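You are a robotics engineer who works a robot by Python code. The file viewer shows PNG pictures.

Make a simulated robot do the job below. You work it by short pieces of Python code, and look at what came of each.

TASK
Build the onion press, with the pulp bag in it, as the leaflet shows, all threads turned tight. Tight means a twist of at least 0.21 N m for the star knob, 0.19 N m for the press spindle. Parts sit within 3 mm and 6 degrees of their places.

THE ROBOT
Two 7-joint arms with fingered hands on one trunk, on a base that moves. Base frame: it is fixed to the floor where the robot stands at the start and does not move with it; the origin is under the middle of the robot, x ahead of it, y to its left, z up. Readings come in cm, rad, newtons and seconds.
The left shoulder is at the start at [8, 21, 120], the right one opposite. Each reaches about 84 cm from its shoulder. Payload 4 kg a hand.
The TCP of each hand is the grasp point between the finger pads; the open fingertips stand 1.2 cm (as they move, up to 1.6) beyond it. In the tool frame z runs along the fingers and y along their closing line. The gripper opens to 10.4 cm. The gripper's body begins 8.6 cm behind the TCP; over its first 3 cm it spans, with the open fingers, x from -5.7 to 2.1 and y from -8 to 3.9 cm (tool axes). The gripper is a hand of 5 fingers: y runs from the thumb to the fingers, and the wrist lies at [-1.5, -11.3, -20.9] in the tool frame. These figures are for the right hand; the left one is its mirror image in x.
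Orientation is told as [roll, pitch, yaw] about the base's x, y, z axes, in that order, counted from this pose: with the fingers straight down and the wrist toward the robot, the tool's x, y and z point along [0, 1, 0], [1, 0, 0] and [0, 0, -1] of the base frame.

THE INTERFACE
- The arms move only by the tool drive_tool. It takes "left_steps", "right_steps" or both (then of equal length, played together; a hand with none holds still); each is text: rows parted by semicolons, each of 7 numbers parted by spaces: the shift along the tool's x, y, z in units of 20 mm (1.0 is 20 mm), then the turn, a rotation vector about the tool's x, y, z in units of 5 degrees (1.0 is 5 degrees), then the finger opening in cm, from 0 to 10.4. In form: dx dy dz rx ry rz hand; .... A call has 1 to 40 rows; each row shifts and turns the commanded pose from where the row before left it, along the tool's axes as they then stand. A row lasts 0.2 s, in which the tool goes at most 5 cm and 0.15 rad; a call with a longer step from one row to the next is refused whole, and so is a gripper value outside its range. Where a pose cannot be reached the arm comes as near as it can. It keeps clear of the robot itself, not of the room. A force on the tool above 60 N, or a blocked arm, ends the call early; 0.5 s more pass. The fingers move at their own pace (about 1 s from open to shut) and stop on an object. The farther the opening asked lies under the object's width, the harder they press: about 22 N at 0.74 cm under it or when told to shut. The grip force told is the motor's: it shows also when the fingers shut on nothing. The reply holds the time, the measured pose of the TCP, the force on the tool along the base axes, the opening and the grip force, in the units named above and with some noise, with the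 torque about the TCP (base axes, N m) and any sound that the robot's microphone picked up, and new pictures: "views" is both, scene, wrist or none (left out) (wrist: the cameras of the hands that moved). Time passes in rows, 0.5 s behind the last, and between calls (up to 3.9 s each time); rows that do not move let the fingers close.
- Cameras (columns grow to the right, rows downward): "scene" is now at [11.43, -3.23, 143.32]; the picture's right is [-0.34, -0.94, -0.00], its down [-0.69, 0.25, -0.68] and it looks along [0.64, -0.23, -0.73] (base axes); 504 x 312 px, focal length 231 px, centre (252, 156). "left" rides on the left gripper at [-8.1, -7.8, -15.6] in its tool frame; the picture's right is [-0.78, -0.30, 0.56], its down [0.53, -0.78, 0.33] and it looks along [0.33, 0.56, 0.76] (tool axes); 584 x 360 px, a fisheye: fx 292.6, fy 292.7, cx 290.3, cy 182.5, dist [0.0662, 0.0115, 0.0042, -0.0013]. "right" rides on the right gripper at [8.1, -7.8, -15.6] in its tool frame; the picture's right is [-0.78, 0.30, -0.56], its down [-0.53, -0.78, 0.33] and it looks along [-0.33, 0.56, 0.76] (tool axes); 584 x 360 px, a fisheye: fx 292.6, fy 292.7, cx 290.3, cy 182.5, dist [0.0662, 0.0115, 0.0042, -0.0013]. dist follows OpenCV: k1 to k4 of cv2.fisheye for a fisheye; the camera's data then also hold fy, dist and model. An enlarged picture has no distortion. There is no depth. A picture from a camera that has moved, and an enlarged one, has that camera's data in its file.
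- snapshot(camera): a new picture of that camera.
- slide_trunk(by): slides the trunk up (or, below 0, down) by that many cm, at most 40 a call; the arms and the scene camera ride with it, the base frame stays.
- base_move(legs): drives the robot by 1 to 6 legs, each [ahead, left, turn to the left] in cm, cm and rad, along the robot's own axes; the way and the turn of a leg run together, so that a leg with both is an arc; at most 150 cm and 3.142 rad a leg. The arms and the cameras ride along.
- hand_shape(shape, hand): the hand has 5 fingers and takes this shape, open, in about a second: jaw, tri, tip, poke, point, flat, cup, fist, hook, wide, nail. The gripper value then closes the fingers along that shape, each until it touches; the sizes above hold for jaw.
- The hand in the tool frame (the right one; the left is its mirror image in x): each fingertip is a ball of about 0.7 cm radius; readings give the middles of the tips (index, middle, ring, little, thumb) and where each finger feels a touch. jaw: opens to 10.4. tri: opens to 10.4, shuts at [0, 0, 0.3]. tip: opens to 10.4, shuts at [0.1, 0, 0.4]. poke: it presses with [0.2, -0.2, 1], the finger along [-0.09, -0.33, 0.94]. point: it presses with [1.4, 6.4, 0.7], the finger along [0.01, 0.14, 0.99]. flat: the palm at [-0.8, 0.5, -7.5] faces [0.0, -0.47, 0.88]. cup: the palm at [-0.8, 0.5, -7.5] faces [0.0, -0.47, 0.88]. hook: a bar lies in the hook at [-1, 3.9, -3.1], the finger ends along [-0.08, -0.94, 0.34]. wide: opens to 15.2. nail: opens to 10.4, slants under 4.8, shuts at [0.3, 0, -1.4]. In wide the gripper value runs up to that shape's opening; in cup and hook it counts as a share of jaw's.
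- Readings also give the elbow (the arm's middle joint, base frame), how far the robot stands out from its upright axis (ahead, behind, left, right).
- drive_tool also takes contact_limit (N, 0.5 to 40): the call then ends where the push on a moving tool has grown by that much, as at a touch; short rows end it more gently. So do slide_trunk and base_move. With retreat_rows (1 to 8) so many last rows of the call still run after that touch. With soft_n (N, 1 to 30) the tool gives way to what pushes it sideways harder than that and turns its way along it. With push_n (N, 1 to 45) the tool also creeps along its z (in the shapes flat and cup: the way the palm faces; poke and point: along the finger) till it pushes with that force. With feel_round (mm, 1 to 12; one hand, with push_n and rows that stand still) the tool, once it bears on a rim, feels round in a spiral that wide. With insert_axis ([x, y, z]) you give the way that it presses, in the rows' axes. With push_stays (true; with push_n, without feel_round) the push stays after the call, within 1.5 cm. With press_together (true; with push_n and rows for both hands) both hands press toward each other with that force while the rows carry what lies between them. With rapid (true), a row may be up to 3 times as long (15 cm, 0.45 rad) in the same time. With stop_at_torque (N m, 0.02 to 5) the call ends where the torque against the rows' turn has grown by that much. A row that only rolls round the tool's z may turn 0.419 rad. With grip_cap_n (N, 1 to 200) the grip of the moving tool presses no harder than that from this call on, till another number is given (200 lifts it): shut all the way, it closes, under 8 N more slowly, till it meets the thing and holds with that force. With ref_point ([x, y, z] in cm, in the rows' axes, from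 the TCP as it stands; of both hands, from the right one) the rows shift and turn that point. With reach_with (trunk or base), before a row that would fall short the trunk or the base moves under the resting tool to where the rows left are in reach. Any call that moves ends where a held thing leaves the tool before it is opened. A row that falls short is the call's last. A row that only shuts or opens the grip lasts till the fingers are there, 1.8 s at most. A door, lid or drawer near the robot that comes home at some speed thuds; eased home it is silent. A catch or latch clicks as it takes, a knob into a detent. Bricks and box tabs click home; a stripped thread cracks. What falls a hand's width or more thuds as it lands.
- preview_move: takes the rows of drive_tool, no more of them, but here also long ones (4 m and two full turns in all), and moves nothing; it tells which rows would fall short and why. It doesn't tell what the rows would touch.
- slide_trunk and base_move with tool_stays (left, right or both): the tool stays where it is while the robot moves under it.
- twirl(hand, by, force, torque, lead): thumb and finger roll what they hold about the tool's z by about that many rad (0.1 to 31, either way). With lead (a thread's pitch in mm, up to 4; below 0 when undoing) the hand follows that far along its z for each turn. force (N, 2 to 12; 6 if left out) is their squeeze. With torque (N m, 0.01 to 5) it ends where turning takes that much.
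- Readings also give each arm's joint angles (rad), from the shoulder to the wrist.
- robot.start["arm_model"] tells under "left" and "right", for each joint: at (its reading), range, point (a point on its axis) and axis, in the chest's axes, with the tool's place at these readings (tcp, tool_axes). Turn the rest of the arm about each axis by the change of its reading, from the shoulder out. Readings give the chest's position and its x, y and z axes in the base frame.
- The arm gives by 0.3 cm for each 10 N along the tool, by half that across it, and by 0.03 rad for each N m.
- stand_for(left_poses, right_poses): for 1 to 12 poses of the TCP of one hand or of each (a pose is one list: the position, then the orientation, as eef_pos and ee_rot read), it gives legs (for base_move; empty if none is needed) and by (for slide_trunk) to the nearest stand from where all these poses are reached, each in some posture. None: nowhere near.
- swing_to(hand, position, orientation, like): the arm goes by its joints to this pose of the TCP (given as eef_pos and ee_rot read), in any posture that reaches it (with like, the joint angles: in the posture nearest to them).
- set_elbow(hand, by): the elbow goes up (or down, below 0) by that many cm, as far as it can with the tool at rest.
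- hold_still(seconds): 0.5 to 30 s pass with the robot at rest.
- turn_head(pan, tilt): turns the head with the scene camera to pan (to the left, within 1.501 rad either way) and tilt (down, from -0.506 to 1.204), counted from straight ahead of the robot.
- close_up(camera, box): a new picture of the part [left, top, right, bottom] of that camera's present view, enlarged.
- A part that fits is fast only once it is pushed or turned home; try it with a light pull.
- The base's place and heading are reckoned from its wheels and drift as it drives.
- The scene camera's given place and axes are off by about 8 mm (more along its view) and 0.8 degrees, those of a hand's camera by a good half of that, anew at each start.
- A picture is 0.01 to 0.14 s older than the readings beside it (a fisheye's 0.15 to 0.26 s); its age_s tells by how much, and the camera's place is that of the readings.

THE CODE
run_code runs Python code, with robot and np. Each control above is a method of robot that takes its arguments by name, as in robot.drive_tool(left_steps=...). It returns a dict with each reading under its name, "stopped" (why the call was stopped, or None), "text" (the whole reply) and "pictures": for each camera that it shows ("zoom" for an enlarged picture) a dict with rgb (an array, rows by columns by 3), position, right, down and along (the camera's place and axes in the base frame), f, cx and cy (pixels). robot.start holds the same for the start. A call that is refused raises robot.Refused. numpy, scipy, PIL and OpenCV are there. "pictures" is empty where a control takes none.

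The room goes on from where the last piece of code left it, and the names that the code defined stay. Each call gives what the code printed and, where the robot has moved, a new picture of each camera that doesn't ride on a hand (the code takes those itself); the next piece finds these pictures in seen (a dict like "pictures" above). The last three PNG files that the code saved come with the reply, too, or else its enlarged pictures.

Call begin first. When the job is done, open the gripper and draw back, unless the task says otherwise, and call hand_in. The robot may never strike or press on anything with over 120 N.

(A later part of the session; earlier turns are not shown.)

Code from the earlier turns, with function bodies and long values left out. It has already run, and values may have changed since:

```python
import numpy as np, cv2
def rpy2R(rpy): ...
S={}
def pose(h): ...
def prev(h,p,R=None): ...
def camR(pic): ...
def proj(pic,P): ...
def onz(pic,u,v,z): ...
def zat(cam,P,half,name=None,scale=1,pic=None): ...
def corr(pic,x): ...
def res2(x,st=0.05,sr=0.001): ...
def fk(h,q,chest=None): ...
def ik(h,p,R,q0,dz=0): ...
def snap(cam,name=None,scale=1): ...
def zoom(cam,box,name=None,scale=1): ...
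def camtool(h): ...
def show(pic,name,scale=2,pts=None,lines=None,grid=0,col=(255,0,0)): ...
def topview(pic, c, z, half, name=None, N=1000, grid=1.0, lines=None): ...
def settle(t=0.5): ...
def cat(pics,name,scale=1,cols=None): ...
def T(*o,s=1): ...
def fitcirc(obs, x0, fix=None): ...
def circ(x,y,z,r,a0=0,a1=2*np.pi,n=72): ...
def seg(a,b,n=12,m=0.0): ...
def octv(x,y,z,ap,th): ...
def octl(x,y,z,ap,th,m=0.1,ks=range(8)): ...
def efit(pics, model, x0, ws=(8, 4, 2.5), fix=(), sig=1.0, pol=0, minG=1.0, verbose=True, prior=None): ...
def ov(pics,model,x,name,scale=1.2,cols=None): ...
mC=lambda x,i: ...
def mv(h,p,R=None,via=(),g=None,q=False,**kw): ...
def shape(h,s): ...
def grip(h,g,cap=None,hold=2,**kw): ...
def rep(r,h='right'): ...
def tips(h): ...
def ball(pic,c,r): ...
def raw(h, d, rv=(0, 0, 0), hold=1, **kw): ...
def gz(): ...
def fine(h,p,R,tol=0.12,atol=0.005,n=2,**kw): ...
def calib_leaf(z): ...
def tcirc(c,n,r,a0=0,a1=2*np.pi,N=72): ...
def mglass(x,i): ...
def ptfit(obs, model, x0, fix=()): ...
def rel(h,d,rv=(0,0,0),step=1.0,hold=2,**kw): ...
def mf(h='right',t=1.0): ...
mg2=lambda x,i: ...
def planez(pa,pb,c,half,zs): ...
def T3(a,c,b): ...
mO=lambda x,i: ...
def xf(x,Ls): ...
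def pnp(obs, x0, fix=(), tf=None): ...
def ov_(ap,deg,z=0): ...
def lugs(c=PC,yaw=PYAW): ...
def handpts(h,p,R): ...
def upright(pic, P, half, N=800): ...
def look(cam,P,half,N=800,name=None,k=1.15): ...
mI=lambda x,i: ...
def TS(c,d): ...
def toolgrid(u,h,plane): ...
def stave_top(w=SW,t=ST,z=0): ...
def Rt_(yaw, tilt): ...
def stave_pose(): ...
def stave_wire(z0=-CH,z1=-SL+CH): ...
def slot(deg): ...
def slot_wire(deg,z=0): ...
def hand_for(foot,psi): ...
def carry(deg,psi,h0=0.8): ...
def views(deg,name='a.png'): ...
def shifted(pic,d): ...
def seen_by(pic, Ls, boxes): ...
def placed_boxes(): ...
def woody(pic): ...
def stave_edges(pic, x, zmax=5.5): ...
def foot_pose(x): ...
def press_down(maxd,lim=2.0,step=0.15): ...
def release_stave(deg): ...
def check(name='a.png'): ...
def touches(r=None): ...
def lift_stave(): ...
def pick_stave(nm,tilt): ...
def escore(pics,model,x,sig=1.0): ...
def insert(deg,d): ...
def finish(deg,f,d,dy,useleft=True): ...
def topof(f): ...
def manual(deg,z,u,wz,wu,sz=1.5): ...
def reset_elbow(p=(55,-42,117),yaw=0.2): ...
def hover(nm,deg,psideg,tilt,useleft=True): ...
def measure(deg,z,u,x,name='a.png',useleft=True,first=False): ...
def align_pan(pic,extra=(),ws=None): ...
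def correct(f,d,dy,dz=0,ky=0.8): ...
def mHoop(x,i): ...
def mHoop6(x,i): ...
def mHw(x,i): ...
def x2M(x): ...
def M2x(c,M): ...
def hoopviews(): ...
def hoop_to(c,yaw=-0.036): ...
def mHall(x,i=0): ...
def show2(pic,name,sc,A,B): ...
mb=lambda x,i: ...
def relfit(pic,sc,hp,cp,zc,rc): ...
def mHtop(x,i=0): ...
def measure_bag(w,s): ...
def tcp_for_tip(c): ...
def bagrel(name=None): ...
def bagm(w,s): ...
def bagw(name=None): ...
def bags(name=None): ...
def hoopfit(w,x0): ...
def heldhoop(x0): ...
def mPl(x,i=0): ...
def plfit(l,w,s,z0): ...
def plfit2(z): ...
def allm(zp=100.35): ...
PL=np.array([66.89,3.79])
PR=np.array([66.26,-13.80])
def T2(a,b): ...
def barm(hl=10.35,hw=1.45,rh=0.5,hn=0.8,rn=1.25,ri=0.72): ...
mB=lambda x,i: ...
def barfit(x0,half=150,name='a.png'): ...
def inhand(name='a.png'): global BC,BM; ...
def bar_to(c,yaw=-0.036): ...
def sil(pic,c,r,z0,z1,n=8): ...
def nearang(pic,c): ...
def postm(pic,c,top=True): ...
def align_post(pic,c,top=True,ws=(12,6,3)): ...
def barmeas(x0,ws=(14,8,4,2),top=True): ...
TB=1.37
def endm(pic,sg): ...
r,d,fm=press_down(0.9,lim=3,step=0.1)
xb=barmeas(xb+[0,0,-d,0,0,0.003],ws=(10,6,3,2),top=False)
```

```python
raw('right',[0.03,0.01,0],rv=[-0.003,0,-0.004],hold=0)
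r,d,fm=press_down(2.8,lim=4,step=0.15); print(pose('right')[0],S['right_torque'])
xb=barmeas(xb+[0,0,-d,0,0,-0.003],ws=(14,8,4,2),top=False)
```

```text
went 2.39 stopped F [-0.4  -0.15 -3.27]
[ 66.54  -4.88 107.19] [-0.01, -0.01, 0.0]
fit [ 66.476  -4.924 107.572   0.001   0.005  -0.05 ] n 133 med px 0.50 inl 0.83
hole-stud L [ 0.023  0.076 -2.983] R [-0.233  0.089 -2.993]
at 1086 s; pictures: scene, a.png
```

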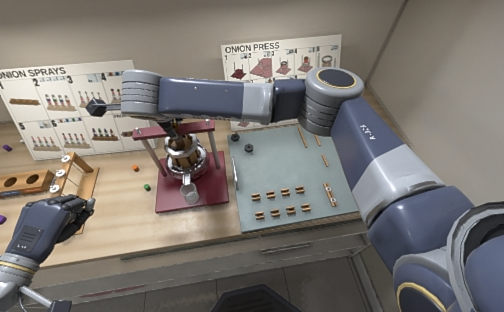

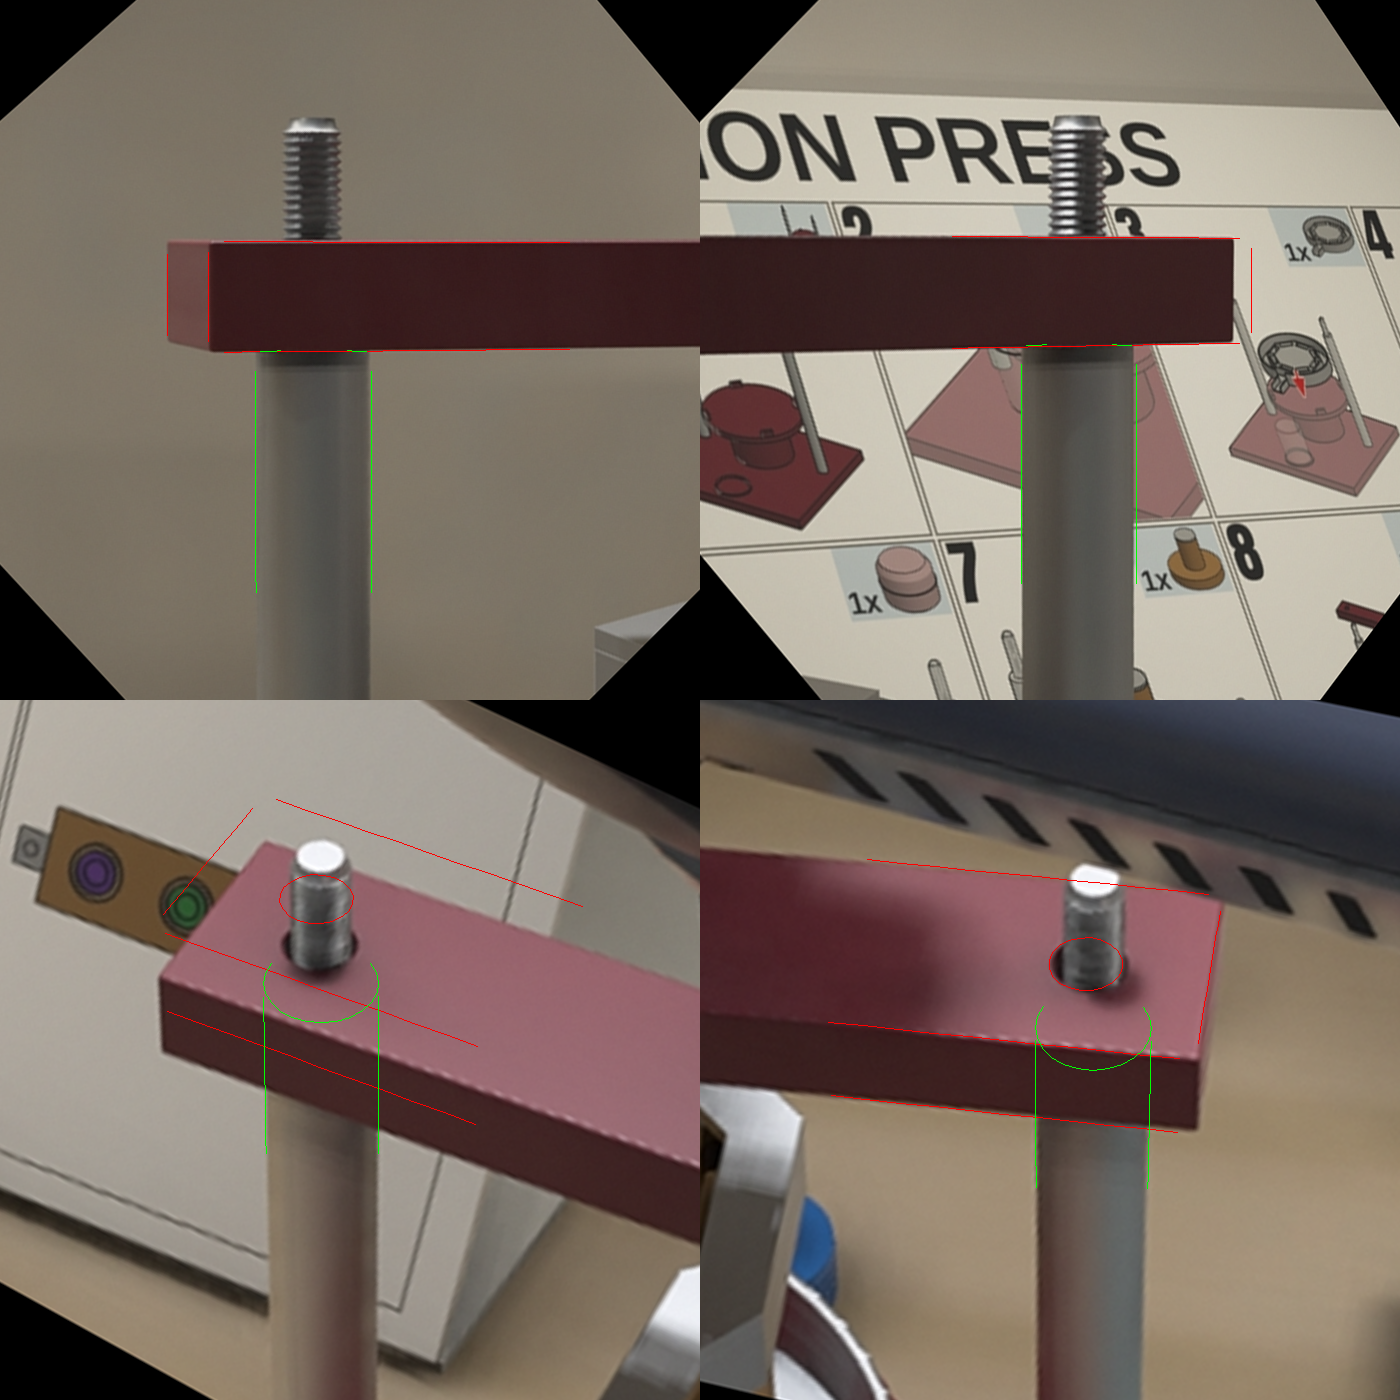

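```python
for i in range(3):
    r=raw('right',[0,0,-0.08],hold=3); fm=np.array(r['right_mean force']); print(r['right_eef_pos'],fm)
    if fm[2]>-1.0: break
grip('right',2.5,cap=4,hold=3); grip('right',4.2,hold=3)
r=rel('right',[0,0,3],step=0.6,contact_limit=3); print(r['stopped'])
mv('right',[66.5,-5,114],0.0,step=1.5)
mv('right',[56,-22,114],0.0,via=[([58,-8,114],0.0)],step=2.5)
mv('right',[52,-50,97],0.0,via=[([54,-42,108],0.0)],step=2.5); settle()
s=zat('scene',[66.6,-5,103],70,'a.png',2.2)
wA=look('right',[49.2,-46.85,87],4.5,N=900,name='b.png'); wS=look('scene',[49.2,-46.85,87],4.5,N=900,name='c.png')
```

```text
[66.51, -4.87, 107.17] [ 0.71 -0.01 -2.06]
[66.5, -4.87, 107.16] [ 0.61 -0.01 -1.35]
[66.49, -4.84, 107.22] [ 2.14 -0.28  1.11]
right_eef_pos: [66.47, -4.84, 107.26] | right_ee_rot: [0.004, -0.018, -0.06] | right_contact_force: [0.1, -0.3, 0.3] | right_mean force: [0.24, -0.24, -0.57] | right_torque: [0.0, 0.0, 0.03] | right_width: 2.8 | right_grip_force: 4.2 | right_fingertips: [[0.94, 2.11, 0.41], [-0.85, 2.15, 0.4], [-2.48, -0.6, -6.12], [-3.55, -0.68, -6.64], [-0.02, -2.08, 0.28]] | right_touch: [[0.9, 1.5, 0.44], [-0.84, 1.71, 0.39], -, -, [0.11, -1.46, 0.29]]
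right_eef_pos: [66.6, -4.91, 107.3] | right_ee_rot: [0.004, -0.018, -0.06] | right_contact_force: [0.6, -0.5, -0.6] | right_mean force: [-0.01, 0.14, -0.11] | right_torque: [0.04, 0.01, -0.01] | right_width: 4.08 | right_grip_force: 0.1 | right_fingertips: [[0.9, 2.83, 0.37], [-0.93, 2.84, 0.34], [-2.48, -0.65, -5.5], [-3.59, -0.75, -6.17], [0.05, -2.92, 0.31]]
None
right at [66.59, -4.94, 113.96] [-0.002, -0.002, 0.002] err [ 0.09  0.06 -0.04] elbow [50.08, -35.54, 129.03] q [-0.073, 1.571, -1.37, 1.265, 0.881, -1.583, 1.265] w 4.08 gf 0.0
right at [55.92, -21.98, 113.92] [0.0, -0.004, 0.0] err [-0.08  0.02 -0.08] elbow [44.59, -52.35, 126.55] q [0.518, 1.484, -1.295, 2.042, 0.953, -1.765, 1.353] w 4.08 gf 0.2
right at [52.09, -50.03, 96.91] [0.003, -0.001, 0.002] err [ 0.09 -0.03 -0.09] elbow [12.51, -62.07, 116.52] q [1.773, 1.105, -1.801, 2.018, 0.84, -0.965, 0.363] w 4.08 gf 0.0
at 1107 s; pictures: scene, a.png, b.png, c.png
```

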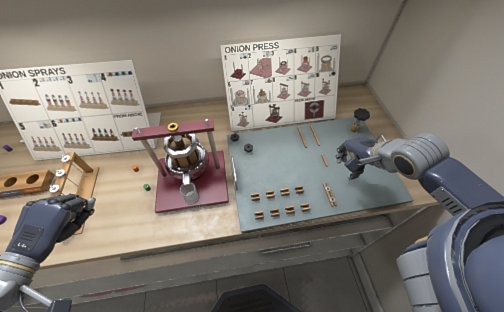

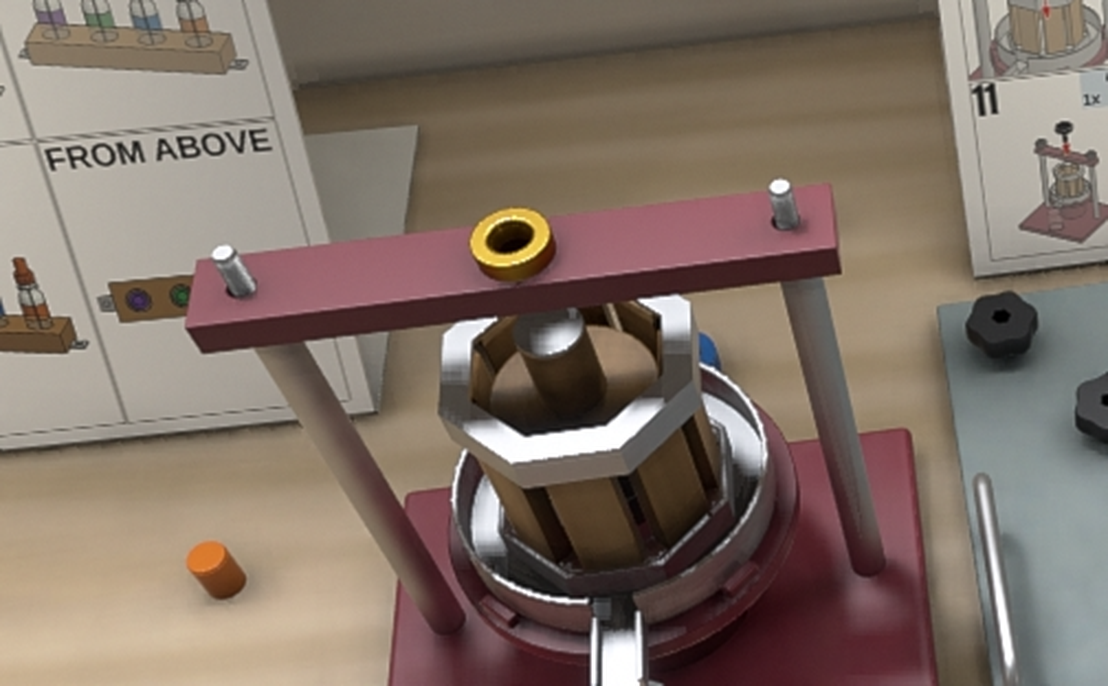

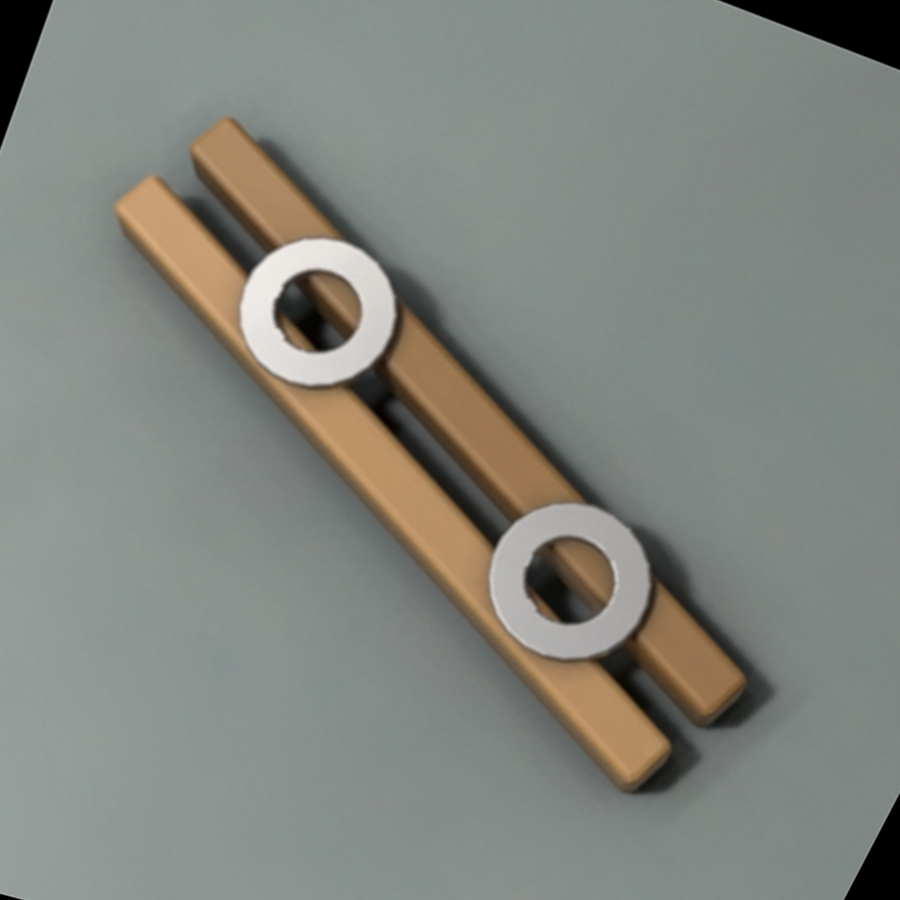

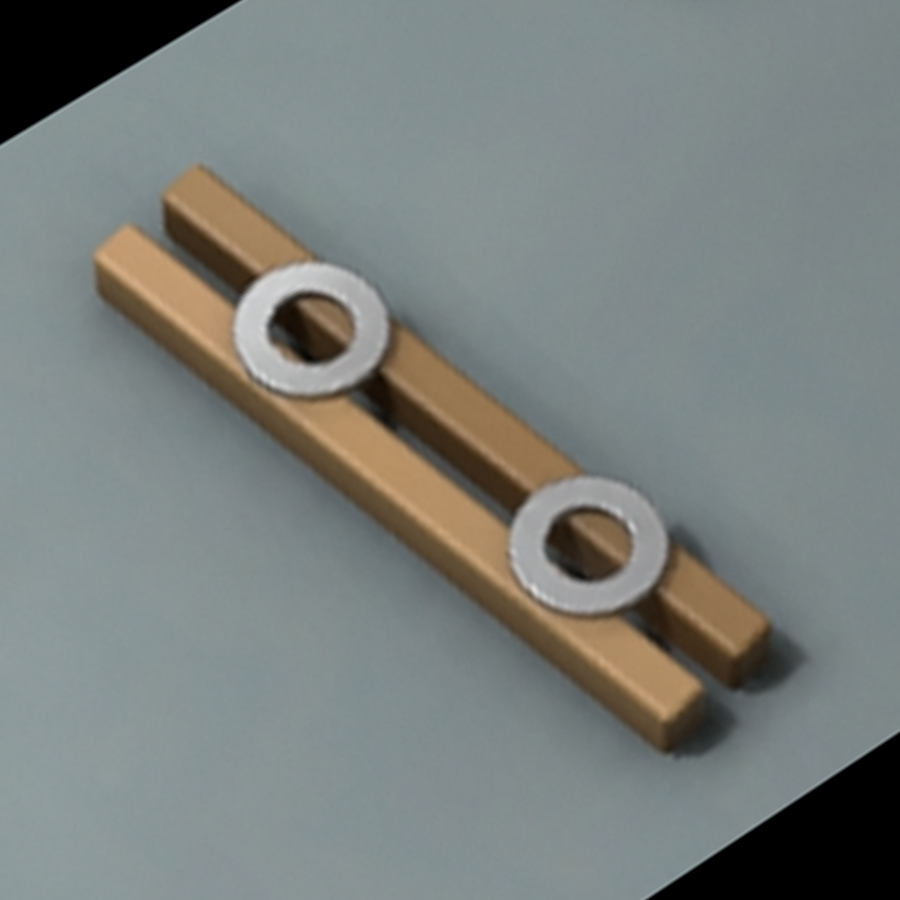

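```python
W1=fitcirc([(wA,[(240,312),(396,312),(318,238),(318,385)],1),(wS,[(233,328),(390,328),(311,262),(311,393)],1)],[51,-46.8,87,0.8]); print(W1)
W2=fitcirc([(wA,[(490,581),(650,581),(570,503),(570,658)],1),(wS,[(508,545),(668,545),(588,476),(588,612)],1)],[47.3,-46.8,87,0.8]); print(W2)
mW=lambda x,i:[circ(x[0],x[1],x[2],x[3]),circ(x[0],x[1],x[2],x[4])]
w1=efit([wA],mW,list(W1[:4])+[0.44],ws=(8,4,2),fix=(2,)); w2=efit([wA],mW,list(W2[:4])+[0.44],ws=(8,4,2),fix=(2,))
for uv in ((115,205),(157,176),(190,148),(232,117),(630,783),(671,745),(705,714),(746,678)): print(onz(wA,*uv,W1[2]-0.16))
shape('right','nail'); print(S['right_fingertips'])
ims=[]
for g in (2.6,1.6):
    r=grip('right',g,hold=4); p=pose('right')[0]
    ims+=[look('left',p+[0,0,1.5],4.5,N=600),look('right',p+[0,0,1.0],4.5,N=600),look('scene',p+[0,0,1.0],4.5,N=600)]
cat(ims,'a.png',cols=3)
```

```text
[ 51.035 -46.769  87.453   0.779   0.034]
[ 47.347 -46.787  87.342   0.781   0.04 ]
fit [ 51.056 -46.752  87.453   0.771   0.439] n 144 med px 0.25 inl 0.99
fit [ 47.369 -46.759  87.342   0.777   0.441] n 144 med px 0.24 inl 0.97
[ 53.341 -46.011  87.293]
[ 53.295 -46.532  87.293]
[ 53.302 -46.981  87.293]
[ 53.273 -47.523  87.293]
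[ 45.535 -45.846  87.293]
[ 45.537 -46.388  87.293]
[ 45.536 -46.837  87.293]
[ 45.524 -47.372  87.293]
[[0.14, 5.84, 0.31], [-0.85, -0.28, -4.51], [-2.48, -0.65, -5.5], [-3.59, -0.75, -6.17], [0.03, -5.88, 0.19]]
right_eef_pos: [52.07, -50.03, 96.91] | right_ee_rot: [0.003, 0.001, 0.0] | right_contact_force: [-0.3, -0.6, -1.1] | right_mean force: [-0.06, -0.14, 0.07] | right_torque: [-0.01, 0.0, 0.01] | right_width: 2.51 | right_grip_force: 0.1 | right_fingertips: [[0.19, 1.95, -1.26], [-0.87, -0.39, -4.75], [-2.48, -0.65, -5.5], [-3.59, -0.75, -6.17], [0.25, -2.08, -1.42]]
Traceback (most recent call last):
  File "code66", line 13, in look
    u=upright(zat(cam,P,hp,pic=pic),P,half,N)
              ~~~^^^^^^^^^^^^^^^^^^
  File "code12", line 17, in zat
    z=zoom(cam,[float(b) for b in box],name,scale); z['cam']=cam
  File "code18", line 21, in zoom
    return corr(_zoom(cam,box,name,scale),XC[cam])
                ~~~~~^^^^^^^^^^^^^^^^^^^^
  File "code2", line 59, in zoom
    r=robot.close_up(camera=cam,box=box); pic=r['pictures']['zoom']
Refused: -65.83892138867095 is not a number from 0 to 360
at 1110 s; pictures: scene
```

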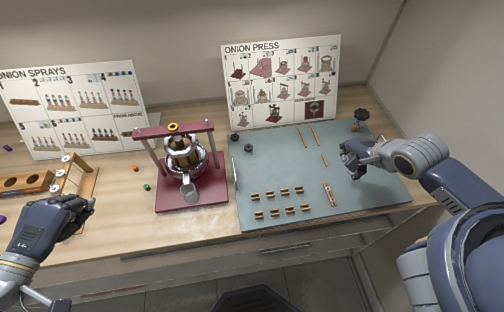

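```python
mv('right',[55,-30,100],0.5,step=2.5)
ims=[]
for g in (2.6,1.6):
    r=grip('right',g,hold=4); p=pose('right')[0]
    ims+=[look('left',p+[0,0,1.5],4,N=600),look('right',p+[0,0,1.0],4,N=600),look('scene',p+[0,0,1.0],4,N=600)]
L=[seg(p-[0,0,1.5],p+[0,0,1.5])]+[circ(p[0],p[1],p[2]+0.6,0.8)]
cat([show(i,None,1,lines=L) for i in ims],'a.png',cols=3)
```

```text
right at [54.97, -30.2, 99.89] [-0.004, -0.007, 0.503] err [-0.03 -0.2  -0.11] elbow [28.31, -60.78, 115.2] q [1.166, 1.066, -1.676, 2.068, 0.815, -1.122, 0.429] w 2.51 gf 0.0
right_eef_pos: [54.96, -30.16, 99.88] | right_ee_rot: [-0.004, -0.005, 0.503] | right_contact_force: [0.5, 0.7, 0.9] | right_mean force: [-0.05, 0.47, -0.23] | right_torque: [0.0, 0.02, 0.01] | right_width: 2.51 | right_grip_force: 0.0 | right_fingertips: [[0.19, 1.95, -1.26], [-0.87, -0.39, -4.75], [-2.48, -0.65, -5.5], [-3.59, -0.75, -6.17], [0.25, -2.08, -1.42]]
Traceback (most recent call last):
  File "code66", line 13, in look
    u=upright(zat(cam,P,hp,pic=pic),P,half,N)
              ~~~^^^^^^^^^^^^^^^^^^
  File "code12", line 17, in zat
    z=zoom(cam,[float(b) for b in box],name,scale); z['cam']=cam
  File "code18", line 21, in zoom
    return corr(_zoom(cam,box,name,scale),XC[cam])
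                ~~~~~^^^^^^^^^^^^^^^^^^^^
  File "code2", line 59, in zoom
    r=robot.close_up(camera=cam,box=box); pic=r['pictures']['zoom']
Refused: -16.8167903429435 is not a number from 0 to 360
at 1115 s; pictures: scene
```

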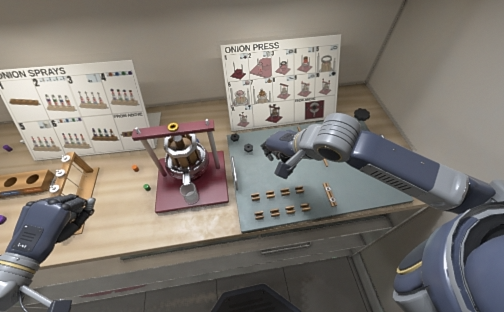

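```python
pl=snap('left')
for P in ([64,-30,96],[68,-28,97],[70,-30,100]): print(P,proj(pl,P))
mv('right',[69,-28,97],0.5,step=2.5)
ims=[]
for g in (2.6,1.6):
    r=grip('right',g,hold=4); p=pose('right')[0]
    ims+=[look('left',p+[0,0,1.5],4,N=600),look('right',p+[0,0,1.0],4,N=600),look('scene',p+[0,0,1.0],4,N=600)]
L=[seg(p-[0,0,1.5],p+[0,0,1.5])]+[circ(p[0],p[1],p[2]+0.6,0.8)]
cat([show(i,None,1,lines=L) for i in ims],'a.png',cols=3)
```

```text
[64, -30, 96] [[526.29   17.624]]
[68, -28, 97] [[500.676  30.795]]
[70, -30, 100] [[485.441  16.543]]
right at [69.05, -27.9, 96.96] [-0.001, 0.002, 0.502] err [ 0.05  0.1  -0.04] elbow [38.08, -55.53, 116.81] q [0.747, 1.124, -1.504, 1.482, 0.962, -0.965, 0.26] w 2.49 gf 0.0
right_eef_pos: [69.08, -27.91, 96.97] | right_ee_rot: [-0.001, 0.002, 0.502] | right_contact_force: [0.0, -0.4, 0.2] | right_mean force: [0.14, -0.07, -0.07] | right_torque: [-0.03, 0.02, -0.02] | right_width: 2.49 | right_grip_force: 0.1 | right_fingertips: [[0.19, 1.95, -1.26], [-0.87, -0.39, -4.75], [-2.48, -0.65, -5.5], [-3.59, -0.75, -6.17], [0.25, -2.08, -1.42]]
right_eef_pos: [69.08, -27.91, 96.97] | right_ee_rot: [-0.001, 0.002, 0.502] | right_contact_force: [-0.1, -0.5, -0.9] | right_mean force: [-0.01, 0.09, -0.21] | right_torque: [0.0, 0.0, -0.01] | right_width: 1.59 | right_grip_force: 0.1 | right_fingertips: [[0.39, 1.64, -1.25], [-0.87, -0.39, -4.75], [-2.48, -0.65, -5.5], [-3.59, -0.75, -6.17], [0.24, -1.62, -1.48]]
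at 1121 s; pictures: scene, a.png
```

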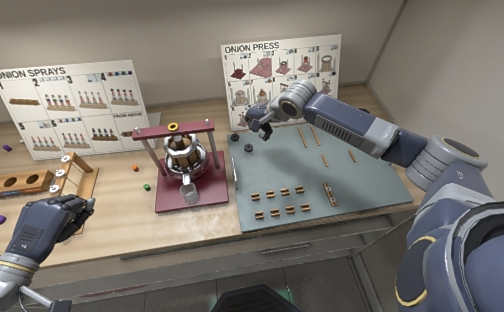

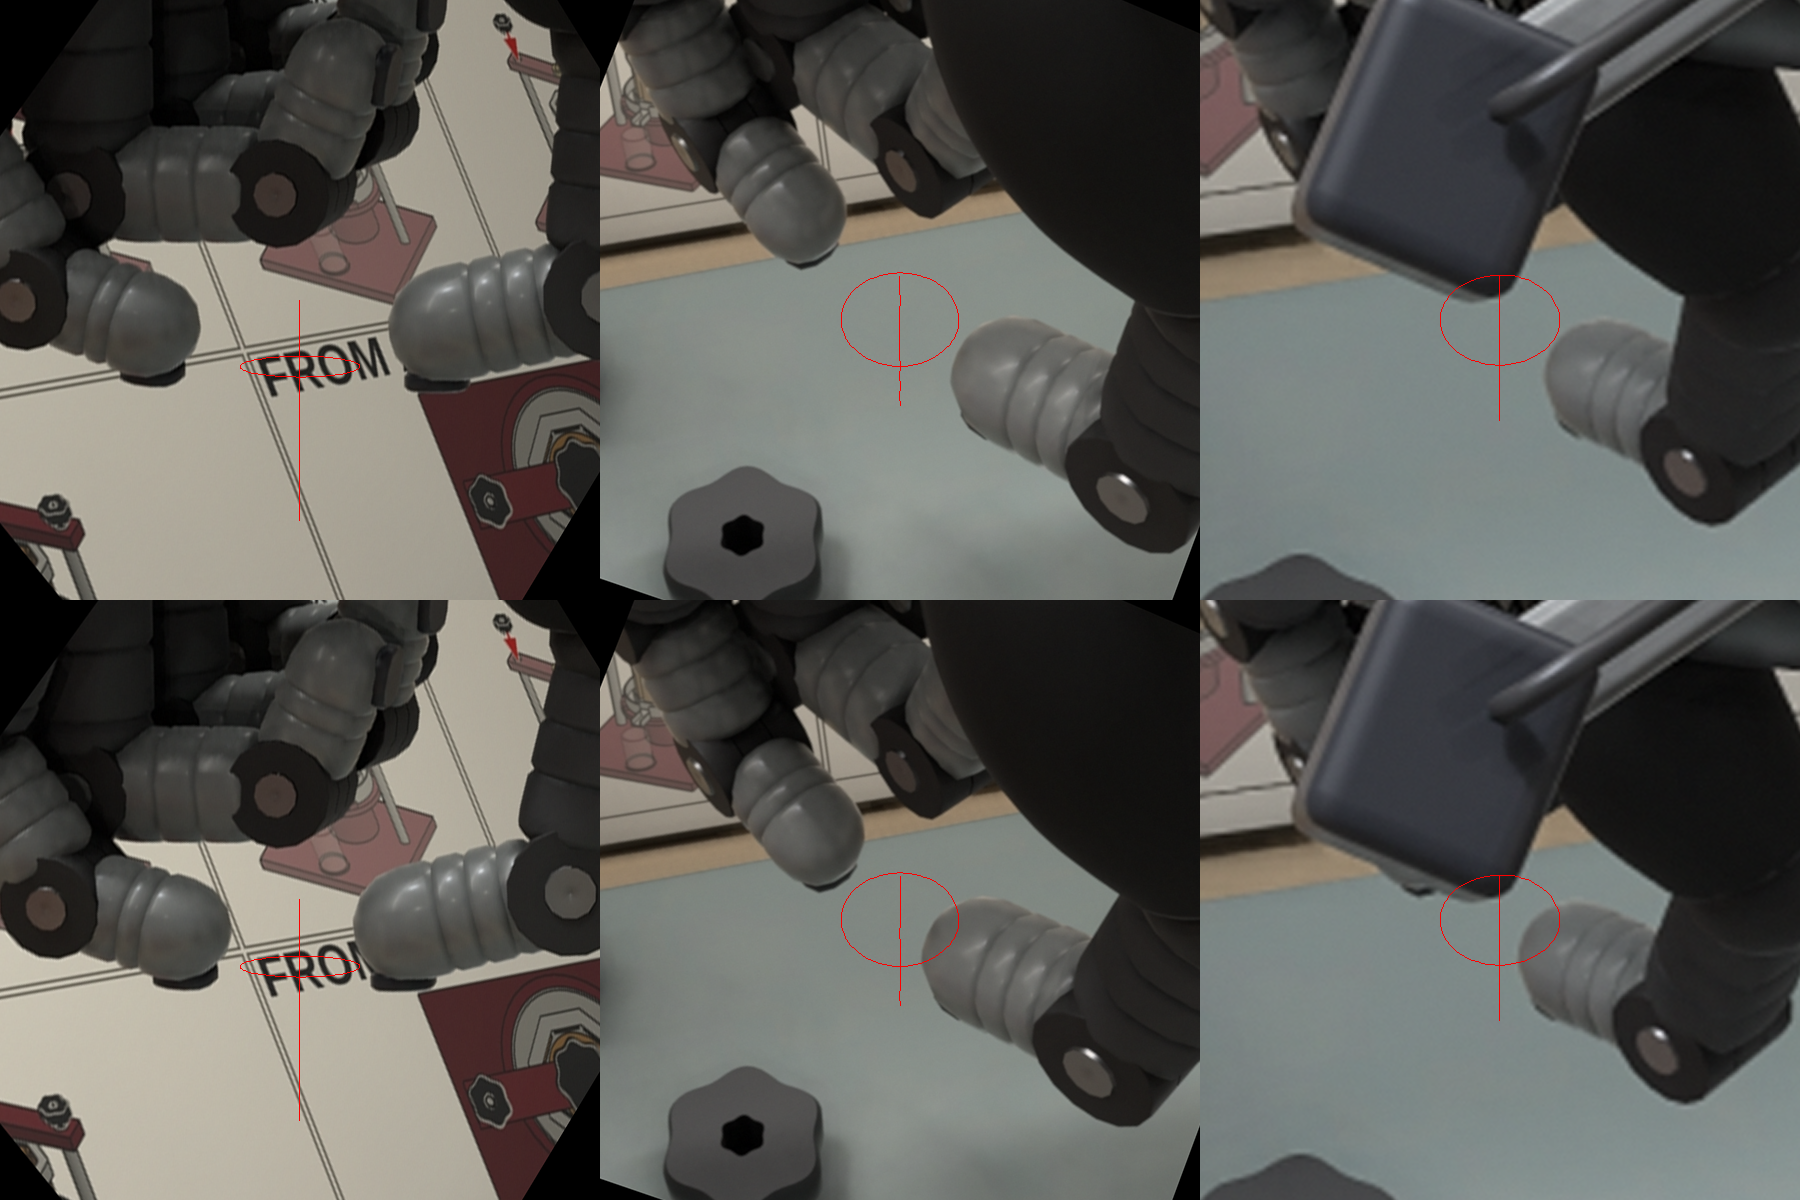

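```python
shape('right','tip'); grip('right',3.0,hold=4)
mv('right',[58,-42,99],0.9,step=2.5)
prev('right',[51.06,-46.8,87.4],rpy2R([0,0,1.55]))
mv('right',[51.06,-46.8,91],1.55,via=[([52,-46.8,96],1.5)],step=2,contact_limit=4); settle()
wB=look('right',[49.2,-46.85,87],4.5,N=900); wS2=look('scene',[51,-46.85,88.5],4.5,N=900,name='c.png')
for x0 in ([51.06,-46.85,86.98,0.8,0.45],[47.3,-46.85,86.98,0.8,0.45]):
    w_=efit([wB],mW,x0,ws=(20,10,5,3),fix=(2,)); w_=efit([wB,wA],mW,w_,ws=(20,10,5,3))
show(wB,'a.png',1,lines=mW([51.06,-46.85,86.98,0.8,0.45],0)); snap('right','b.png',1.5); print(S['right_fingertips'])
```

```text
right_eef_pos: [69.08, -27.91, 96.97] | right_ee_rot: [-0.001, 0.002, 0.502] | right_contact_force: [-0.4, -0.1, -0.1] | right_mean force: [0.02, -0.01, 0.02] | right_torque: [-0.02, 0.0, 0.01] | right_width: 3.08 | right_grip_force: 0.0 | right_fingertips: [[0.03, 2.2, 0.41], [-0.87, -0.39, -4.75], [-2.48, -0.65, -5.5], [-3.59, -0.75, -6.17], [0.0, -2.33, 0.31]]
right at [57.91, -42.03, 99.11] [0.002, 0.004, 0.897] err [-0.09 -0.03  0.11] elbow [23.85, -63.07, 117.62] q [1.337, 1.162, -1.559, 1.682, 1.534, -1.094, -0.646] w 3.08 gf 0.1
every row is in reach
right fingertips at the last pose, as now bent (base frame): [[51.1, -44.5, 87.0], [51.9, -47.1, 92.0], [53.5, -47.5, 92.8], [54.6, -47.6, 93.6], [51.0, -49.0, 87.0]]
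right at [50.95, -46.96, 91.07] [0.002, 0.001, 1.545] err [-0.11 -0.16  0.07] elbow [22.5, -62.34, 114.99] q [1.393, 1.056, -1.634, 1.41, 1.717, -1.408, -1.576] w 3.08 gf 0.0
fit [ 51.228 -46.942  86.98    0.783   0.445] n 142 med px 0.47 inl 0.89
fit [ 51.231 -46.867  86.862   0.789   0.45 ] n 239 med px 0.38 inl 0.79
fit [ 47.455 -46.919  86.98    0.793   0.442] n 141 med px 0.56 inl 0.86
fit [ 47.446 -46.859  86.827   0.793   0.449] n 245 med px 0.49 inl 0.72
[[0.03, 2.2, 0.41], [-0.87, -0.39, -4.75], [-2.48, -0.65, -5.5], [-3.59, -0.75, -6.17], [0.0, -2.33, 0.31]]
at 1136 s; pictures: scene, c.png, a.png, b.png
```

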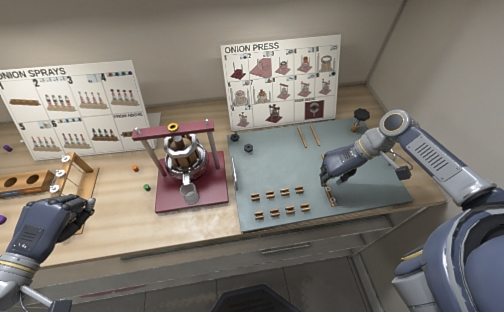

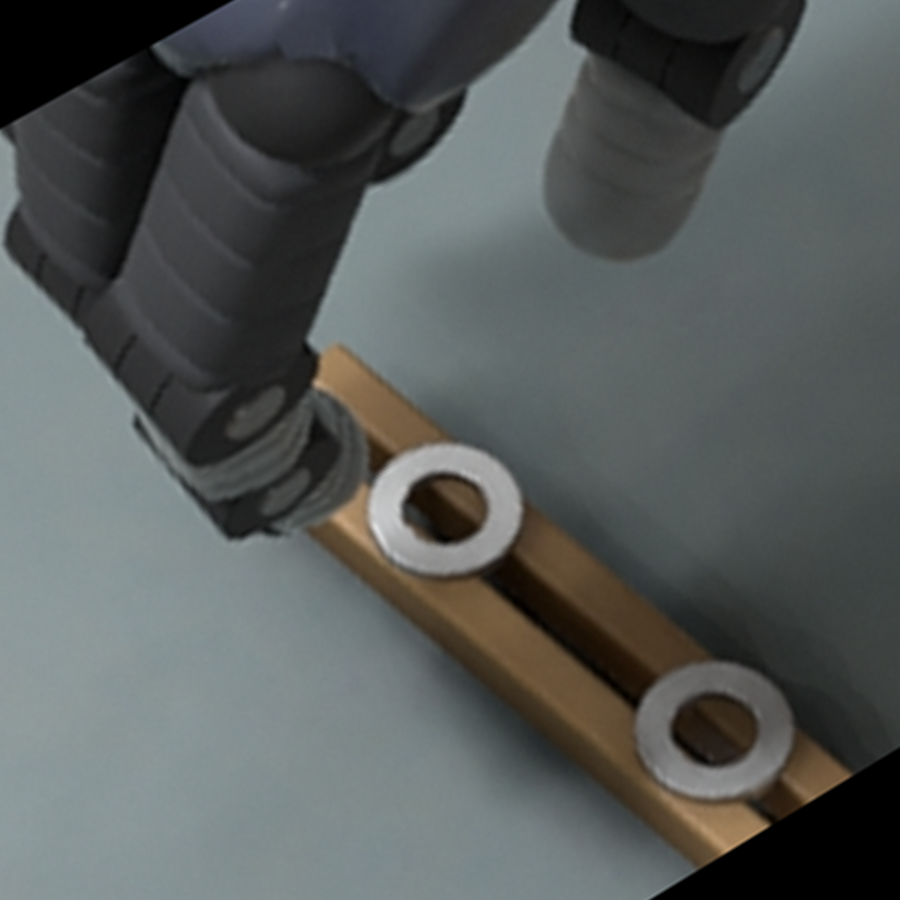

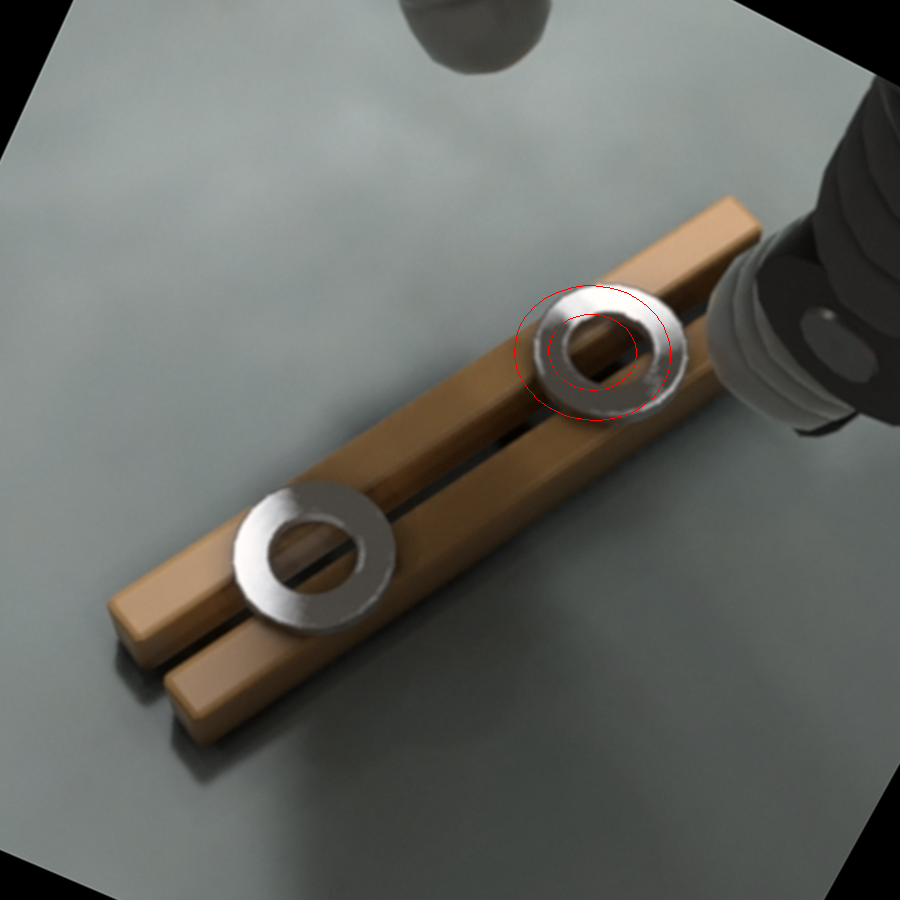

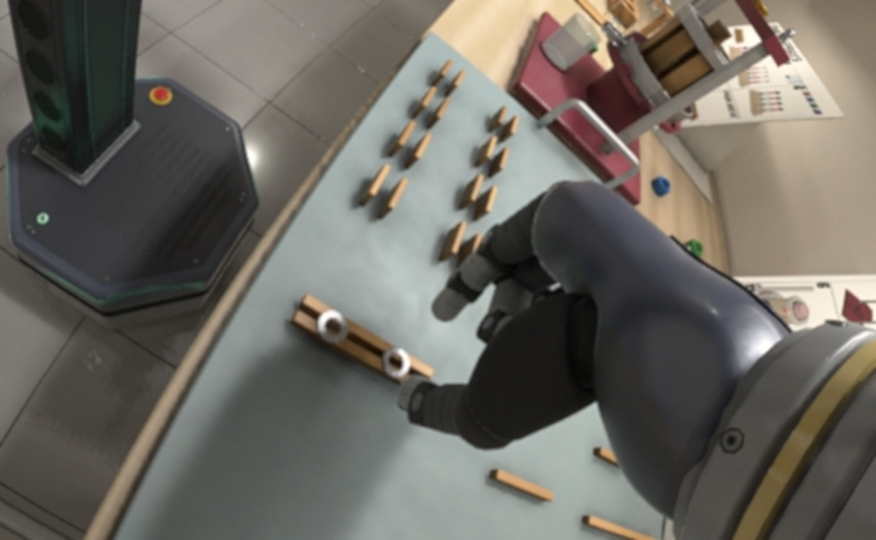

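```python
def washfit(x0,fix=(2,),name='a.png',ws=(20,10,5,3),half=3.2):
    p,R=pose('right'); u=look('right',x0[:3],half,N=800)
    m=lambda x,i:[circ(x[0],x[1],x[2],0.79),circ(x[0],x[1],x[2],0.445)]
    x=efit([u],m,x0[:3],ws=ws,fix=fix,verbose=False); t=R.T@(x-p); print('washer',x,'in tool',t)
    show(u,name,1,lines=m(x,0)); return x,t
mv('right',[51.22,-46.88,88.0],1.56,g=2.7,step=0.7,contact_limit=3); settle()
xw,t=washfit([51.23,-46.88,86.9])
p,R=pose('right'); raw('right',R@np.array([t[0],t[1],0]),hold=1)
r,d,fm=press_down(1.0,lim=2.5,step=0.1); rep(r)
xw,t=washfit(xw); look('scene',xw,3.2,name='b.png'); print(tips('right')[[0,4]])
```

```text
right at [51.18, -47.03, 87.98] [-0.002, -0.001, 1.553] err [-0.04 -0.15 -0.02] elbow [23.04, -61.38, 114.13] q [1.375, 1.016, -1.665, 1.34, 1.7, -1.37, -1.646] w 2.61 gf 0.1
washer [ 51.263 -46.75   86.9  ] in tool [-0.117  0.211  1.11 ]
went 0.77 stopped F [-0.16 -0.29  1.18]
right_eef_pos: [51.35, -46.8, 87.42] | right_ee_rot: [-0.002, -0.001, 1.553] | right_contact_force: [-0.6, 0.7, -0.3] | right_torque: [0.01, 0.02, 0.01] | right_width: 2.56 | right_grip_force: 0.0 | right_fingertips: [[-0.01, 2.03, 0.38], [-0.79, -0.41, -4.76], [-2.48, -0.65, -5.5], [-3.59, -0.75, -6.17], [0.06, -2.08, 0.25]] | stopped in row 8 (right hand): the force on the tool changed by as much as was asked; the commanded pose now lies on the row's line, as far along as the tool got
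washer [ 51.257 -46.837  86.9  ] in tool [ 0.093 -0.08   0.5  ]
[[ 51.397 -44.73   87.022]
 [ 51.253 -48.838  87.148]]
at 1142 s; pictures: scene, a.png, b.png
```

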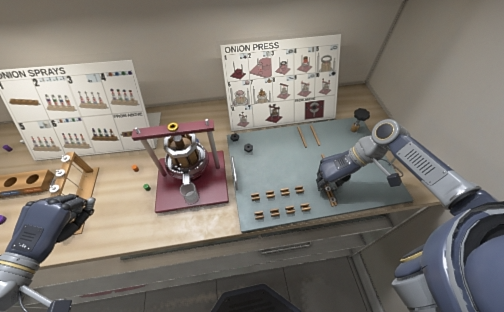

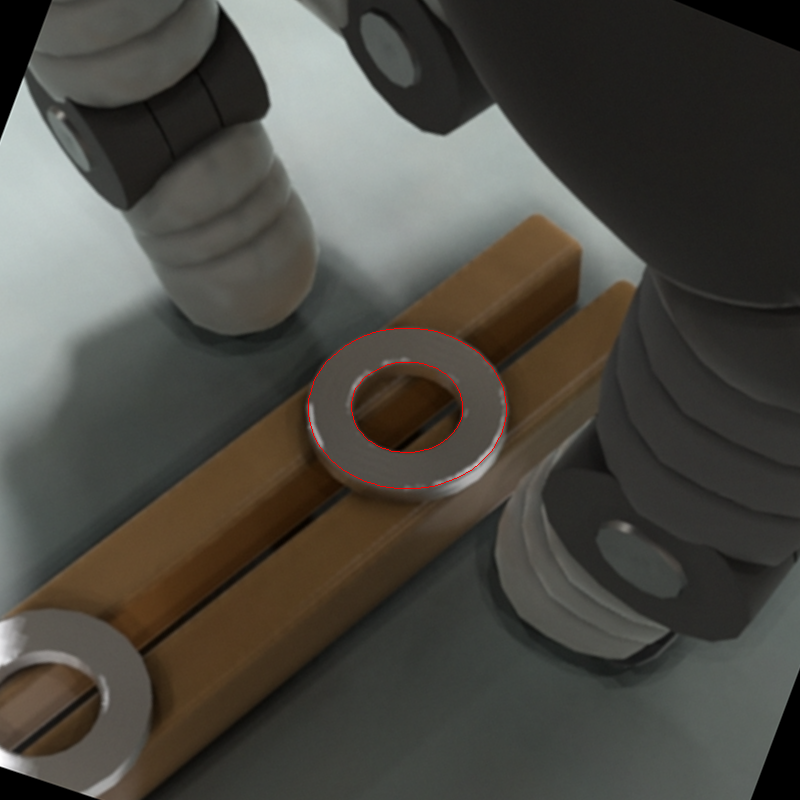

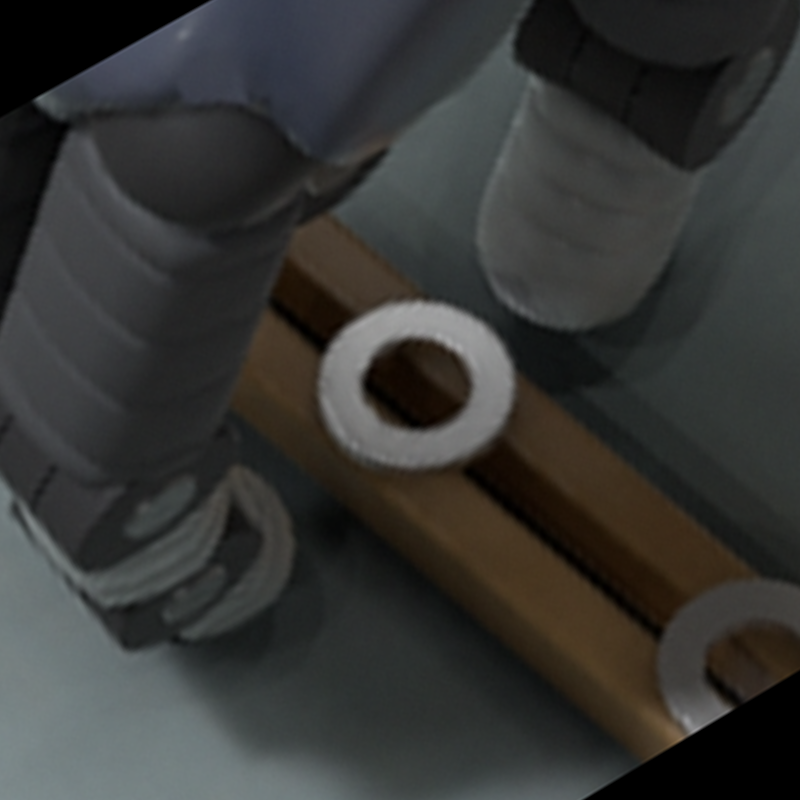

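```python
p,R=pose('right'); raw('right',R@np.array([0.06,-0.04,0]),hold=1)
grip('right',1.9,cap=3,hold=3)
grip('right',1.0,cap=3,hold=5)
xw,t=washfit(xw,name='c.png')
r=rel('right',[0,0,1.2],step=0.3); rep(r)
p,R=pose('right'); look('right',p-[0,0,0.5],3.2,name='a.png'); look('scene',p-[0,0,0.5],3.2,name='b.png');
```

```text
right_eef_pos: [51.35, -46.81, 87.42] | right_ee_rot: [-0.002, -0.001, 1.553] | right_contact_force: [-0.9, -0.3, 0.2] | right_mean force: [-0.15, 0.03, 0.16] | right_torque: [-0.01, 0.02, 0.02] | right_width: 2.1 | right_grip_force: 0.0 | right_fingertips: [[0.04, 1.61, 0.37], [-0.8, -0.39, -4.68], [-2.48, -0.65, -5.5], [-3.69, -0.78, -6.08], [0.02, -1.74, 0.25]]
right_eef_pos: [51.35, -46.84, 87.42] | right_ee_rot: [-0.002, -0.001, 1.553] | right_contact_force: [0.1, -1.9, -0.3] | right_mean force: [-0.13, -0.83, 0.14] | right_torque: [-0.02, -0.02, 0.0] | right_width: 1.61 | right_grip_force: 2.6 | right_fingertips: [[0.03, 1.32, 0.26], [-0.82, -0.36, -5.31], [-2.54, -0.62, -5.95], [-3.55, -0.74, -6.63], [0.01, -1.55, 0.29]] | right_touch: [[0.24, 0.64, 0.38], -, -, -, [0.07, -0.97, 0.45]]
washer [ 51.136 -46.798  86.9  ] in tool [0.215 0.038 0.52 ]
right_eef_pos: [51.19, -46.62, 88.06] | right_ee_rot: [-0.002, -0.001, 1.553] | right_contact_force: [0.3, 0.6, -0.2] | right_torque: [0.0, 0.02, 0.0] | right_width: 1.17 | right_grip_force: 2.8 | right_fingertips: [[0.08, 1.06, 0.32], [-0.82, -0.36, -5.31], [-2.54, -0.62, -5.95], [-3.55, -0.74, -6.63], [0.05, -1.04, 0.25]] | stopped in row 5 (right hand): the held thing left the tool; the commanded pose is now the measured one
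at 1147 s; pictures: scene, c.png, a.png, b.png
```

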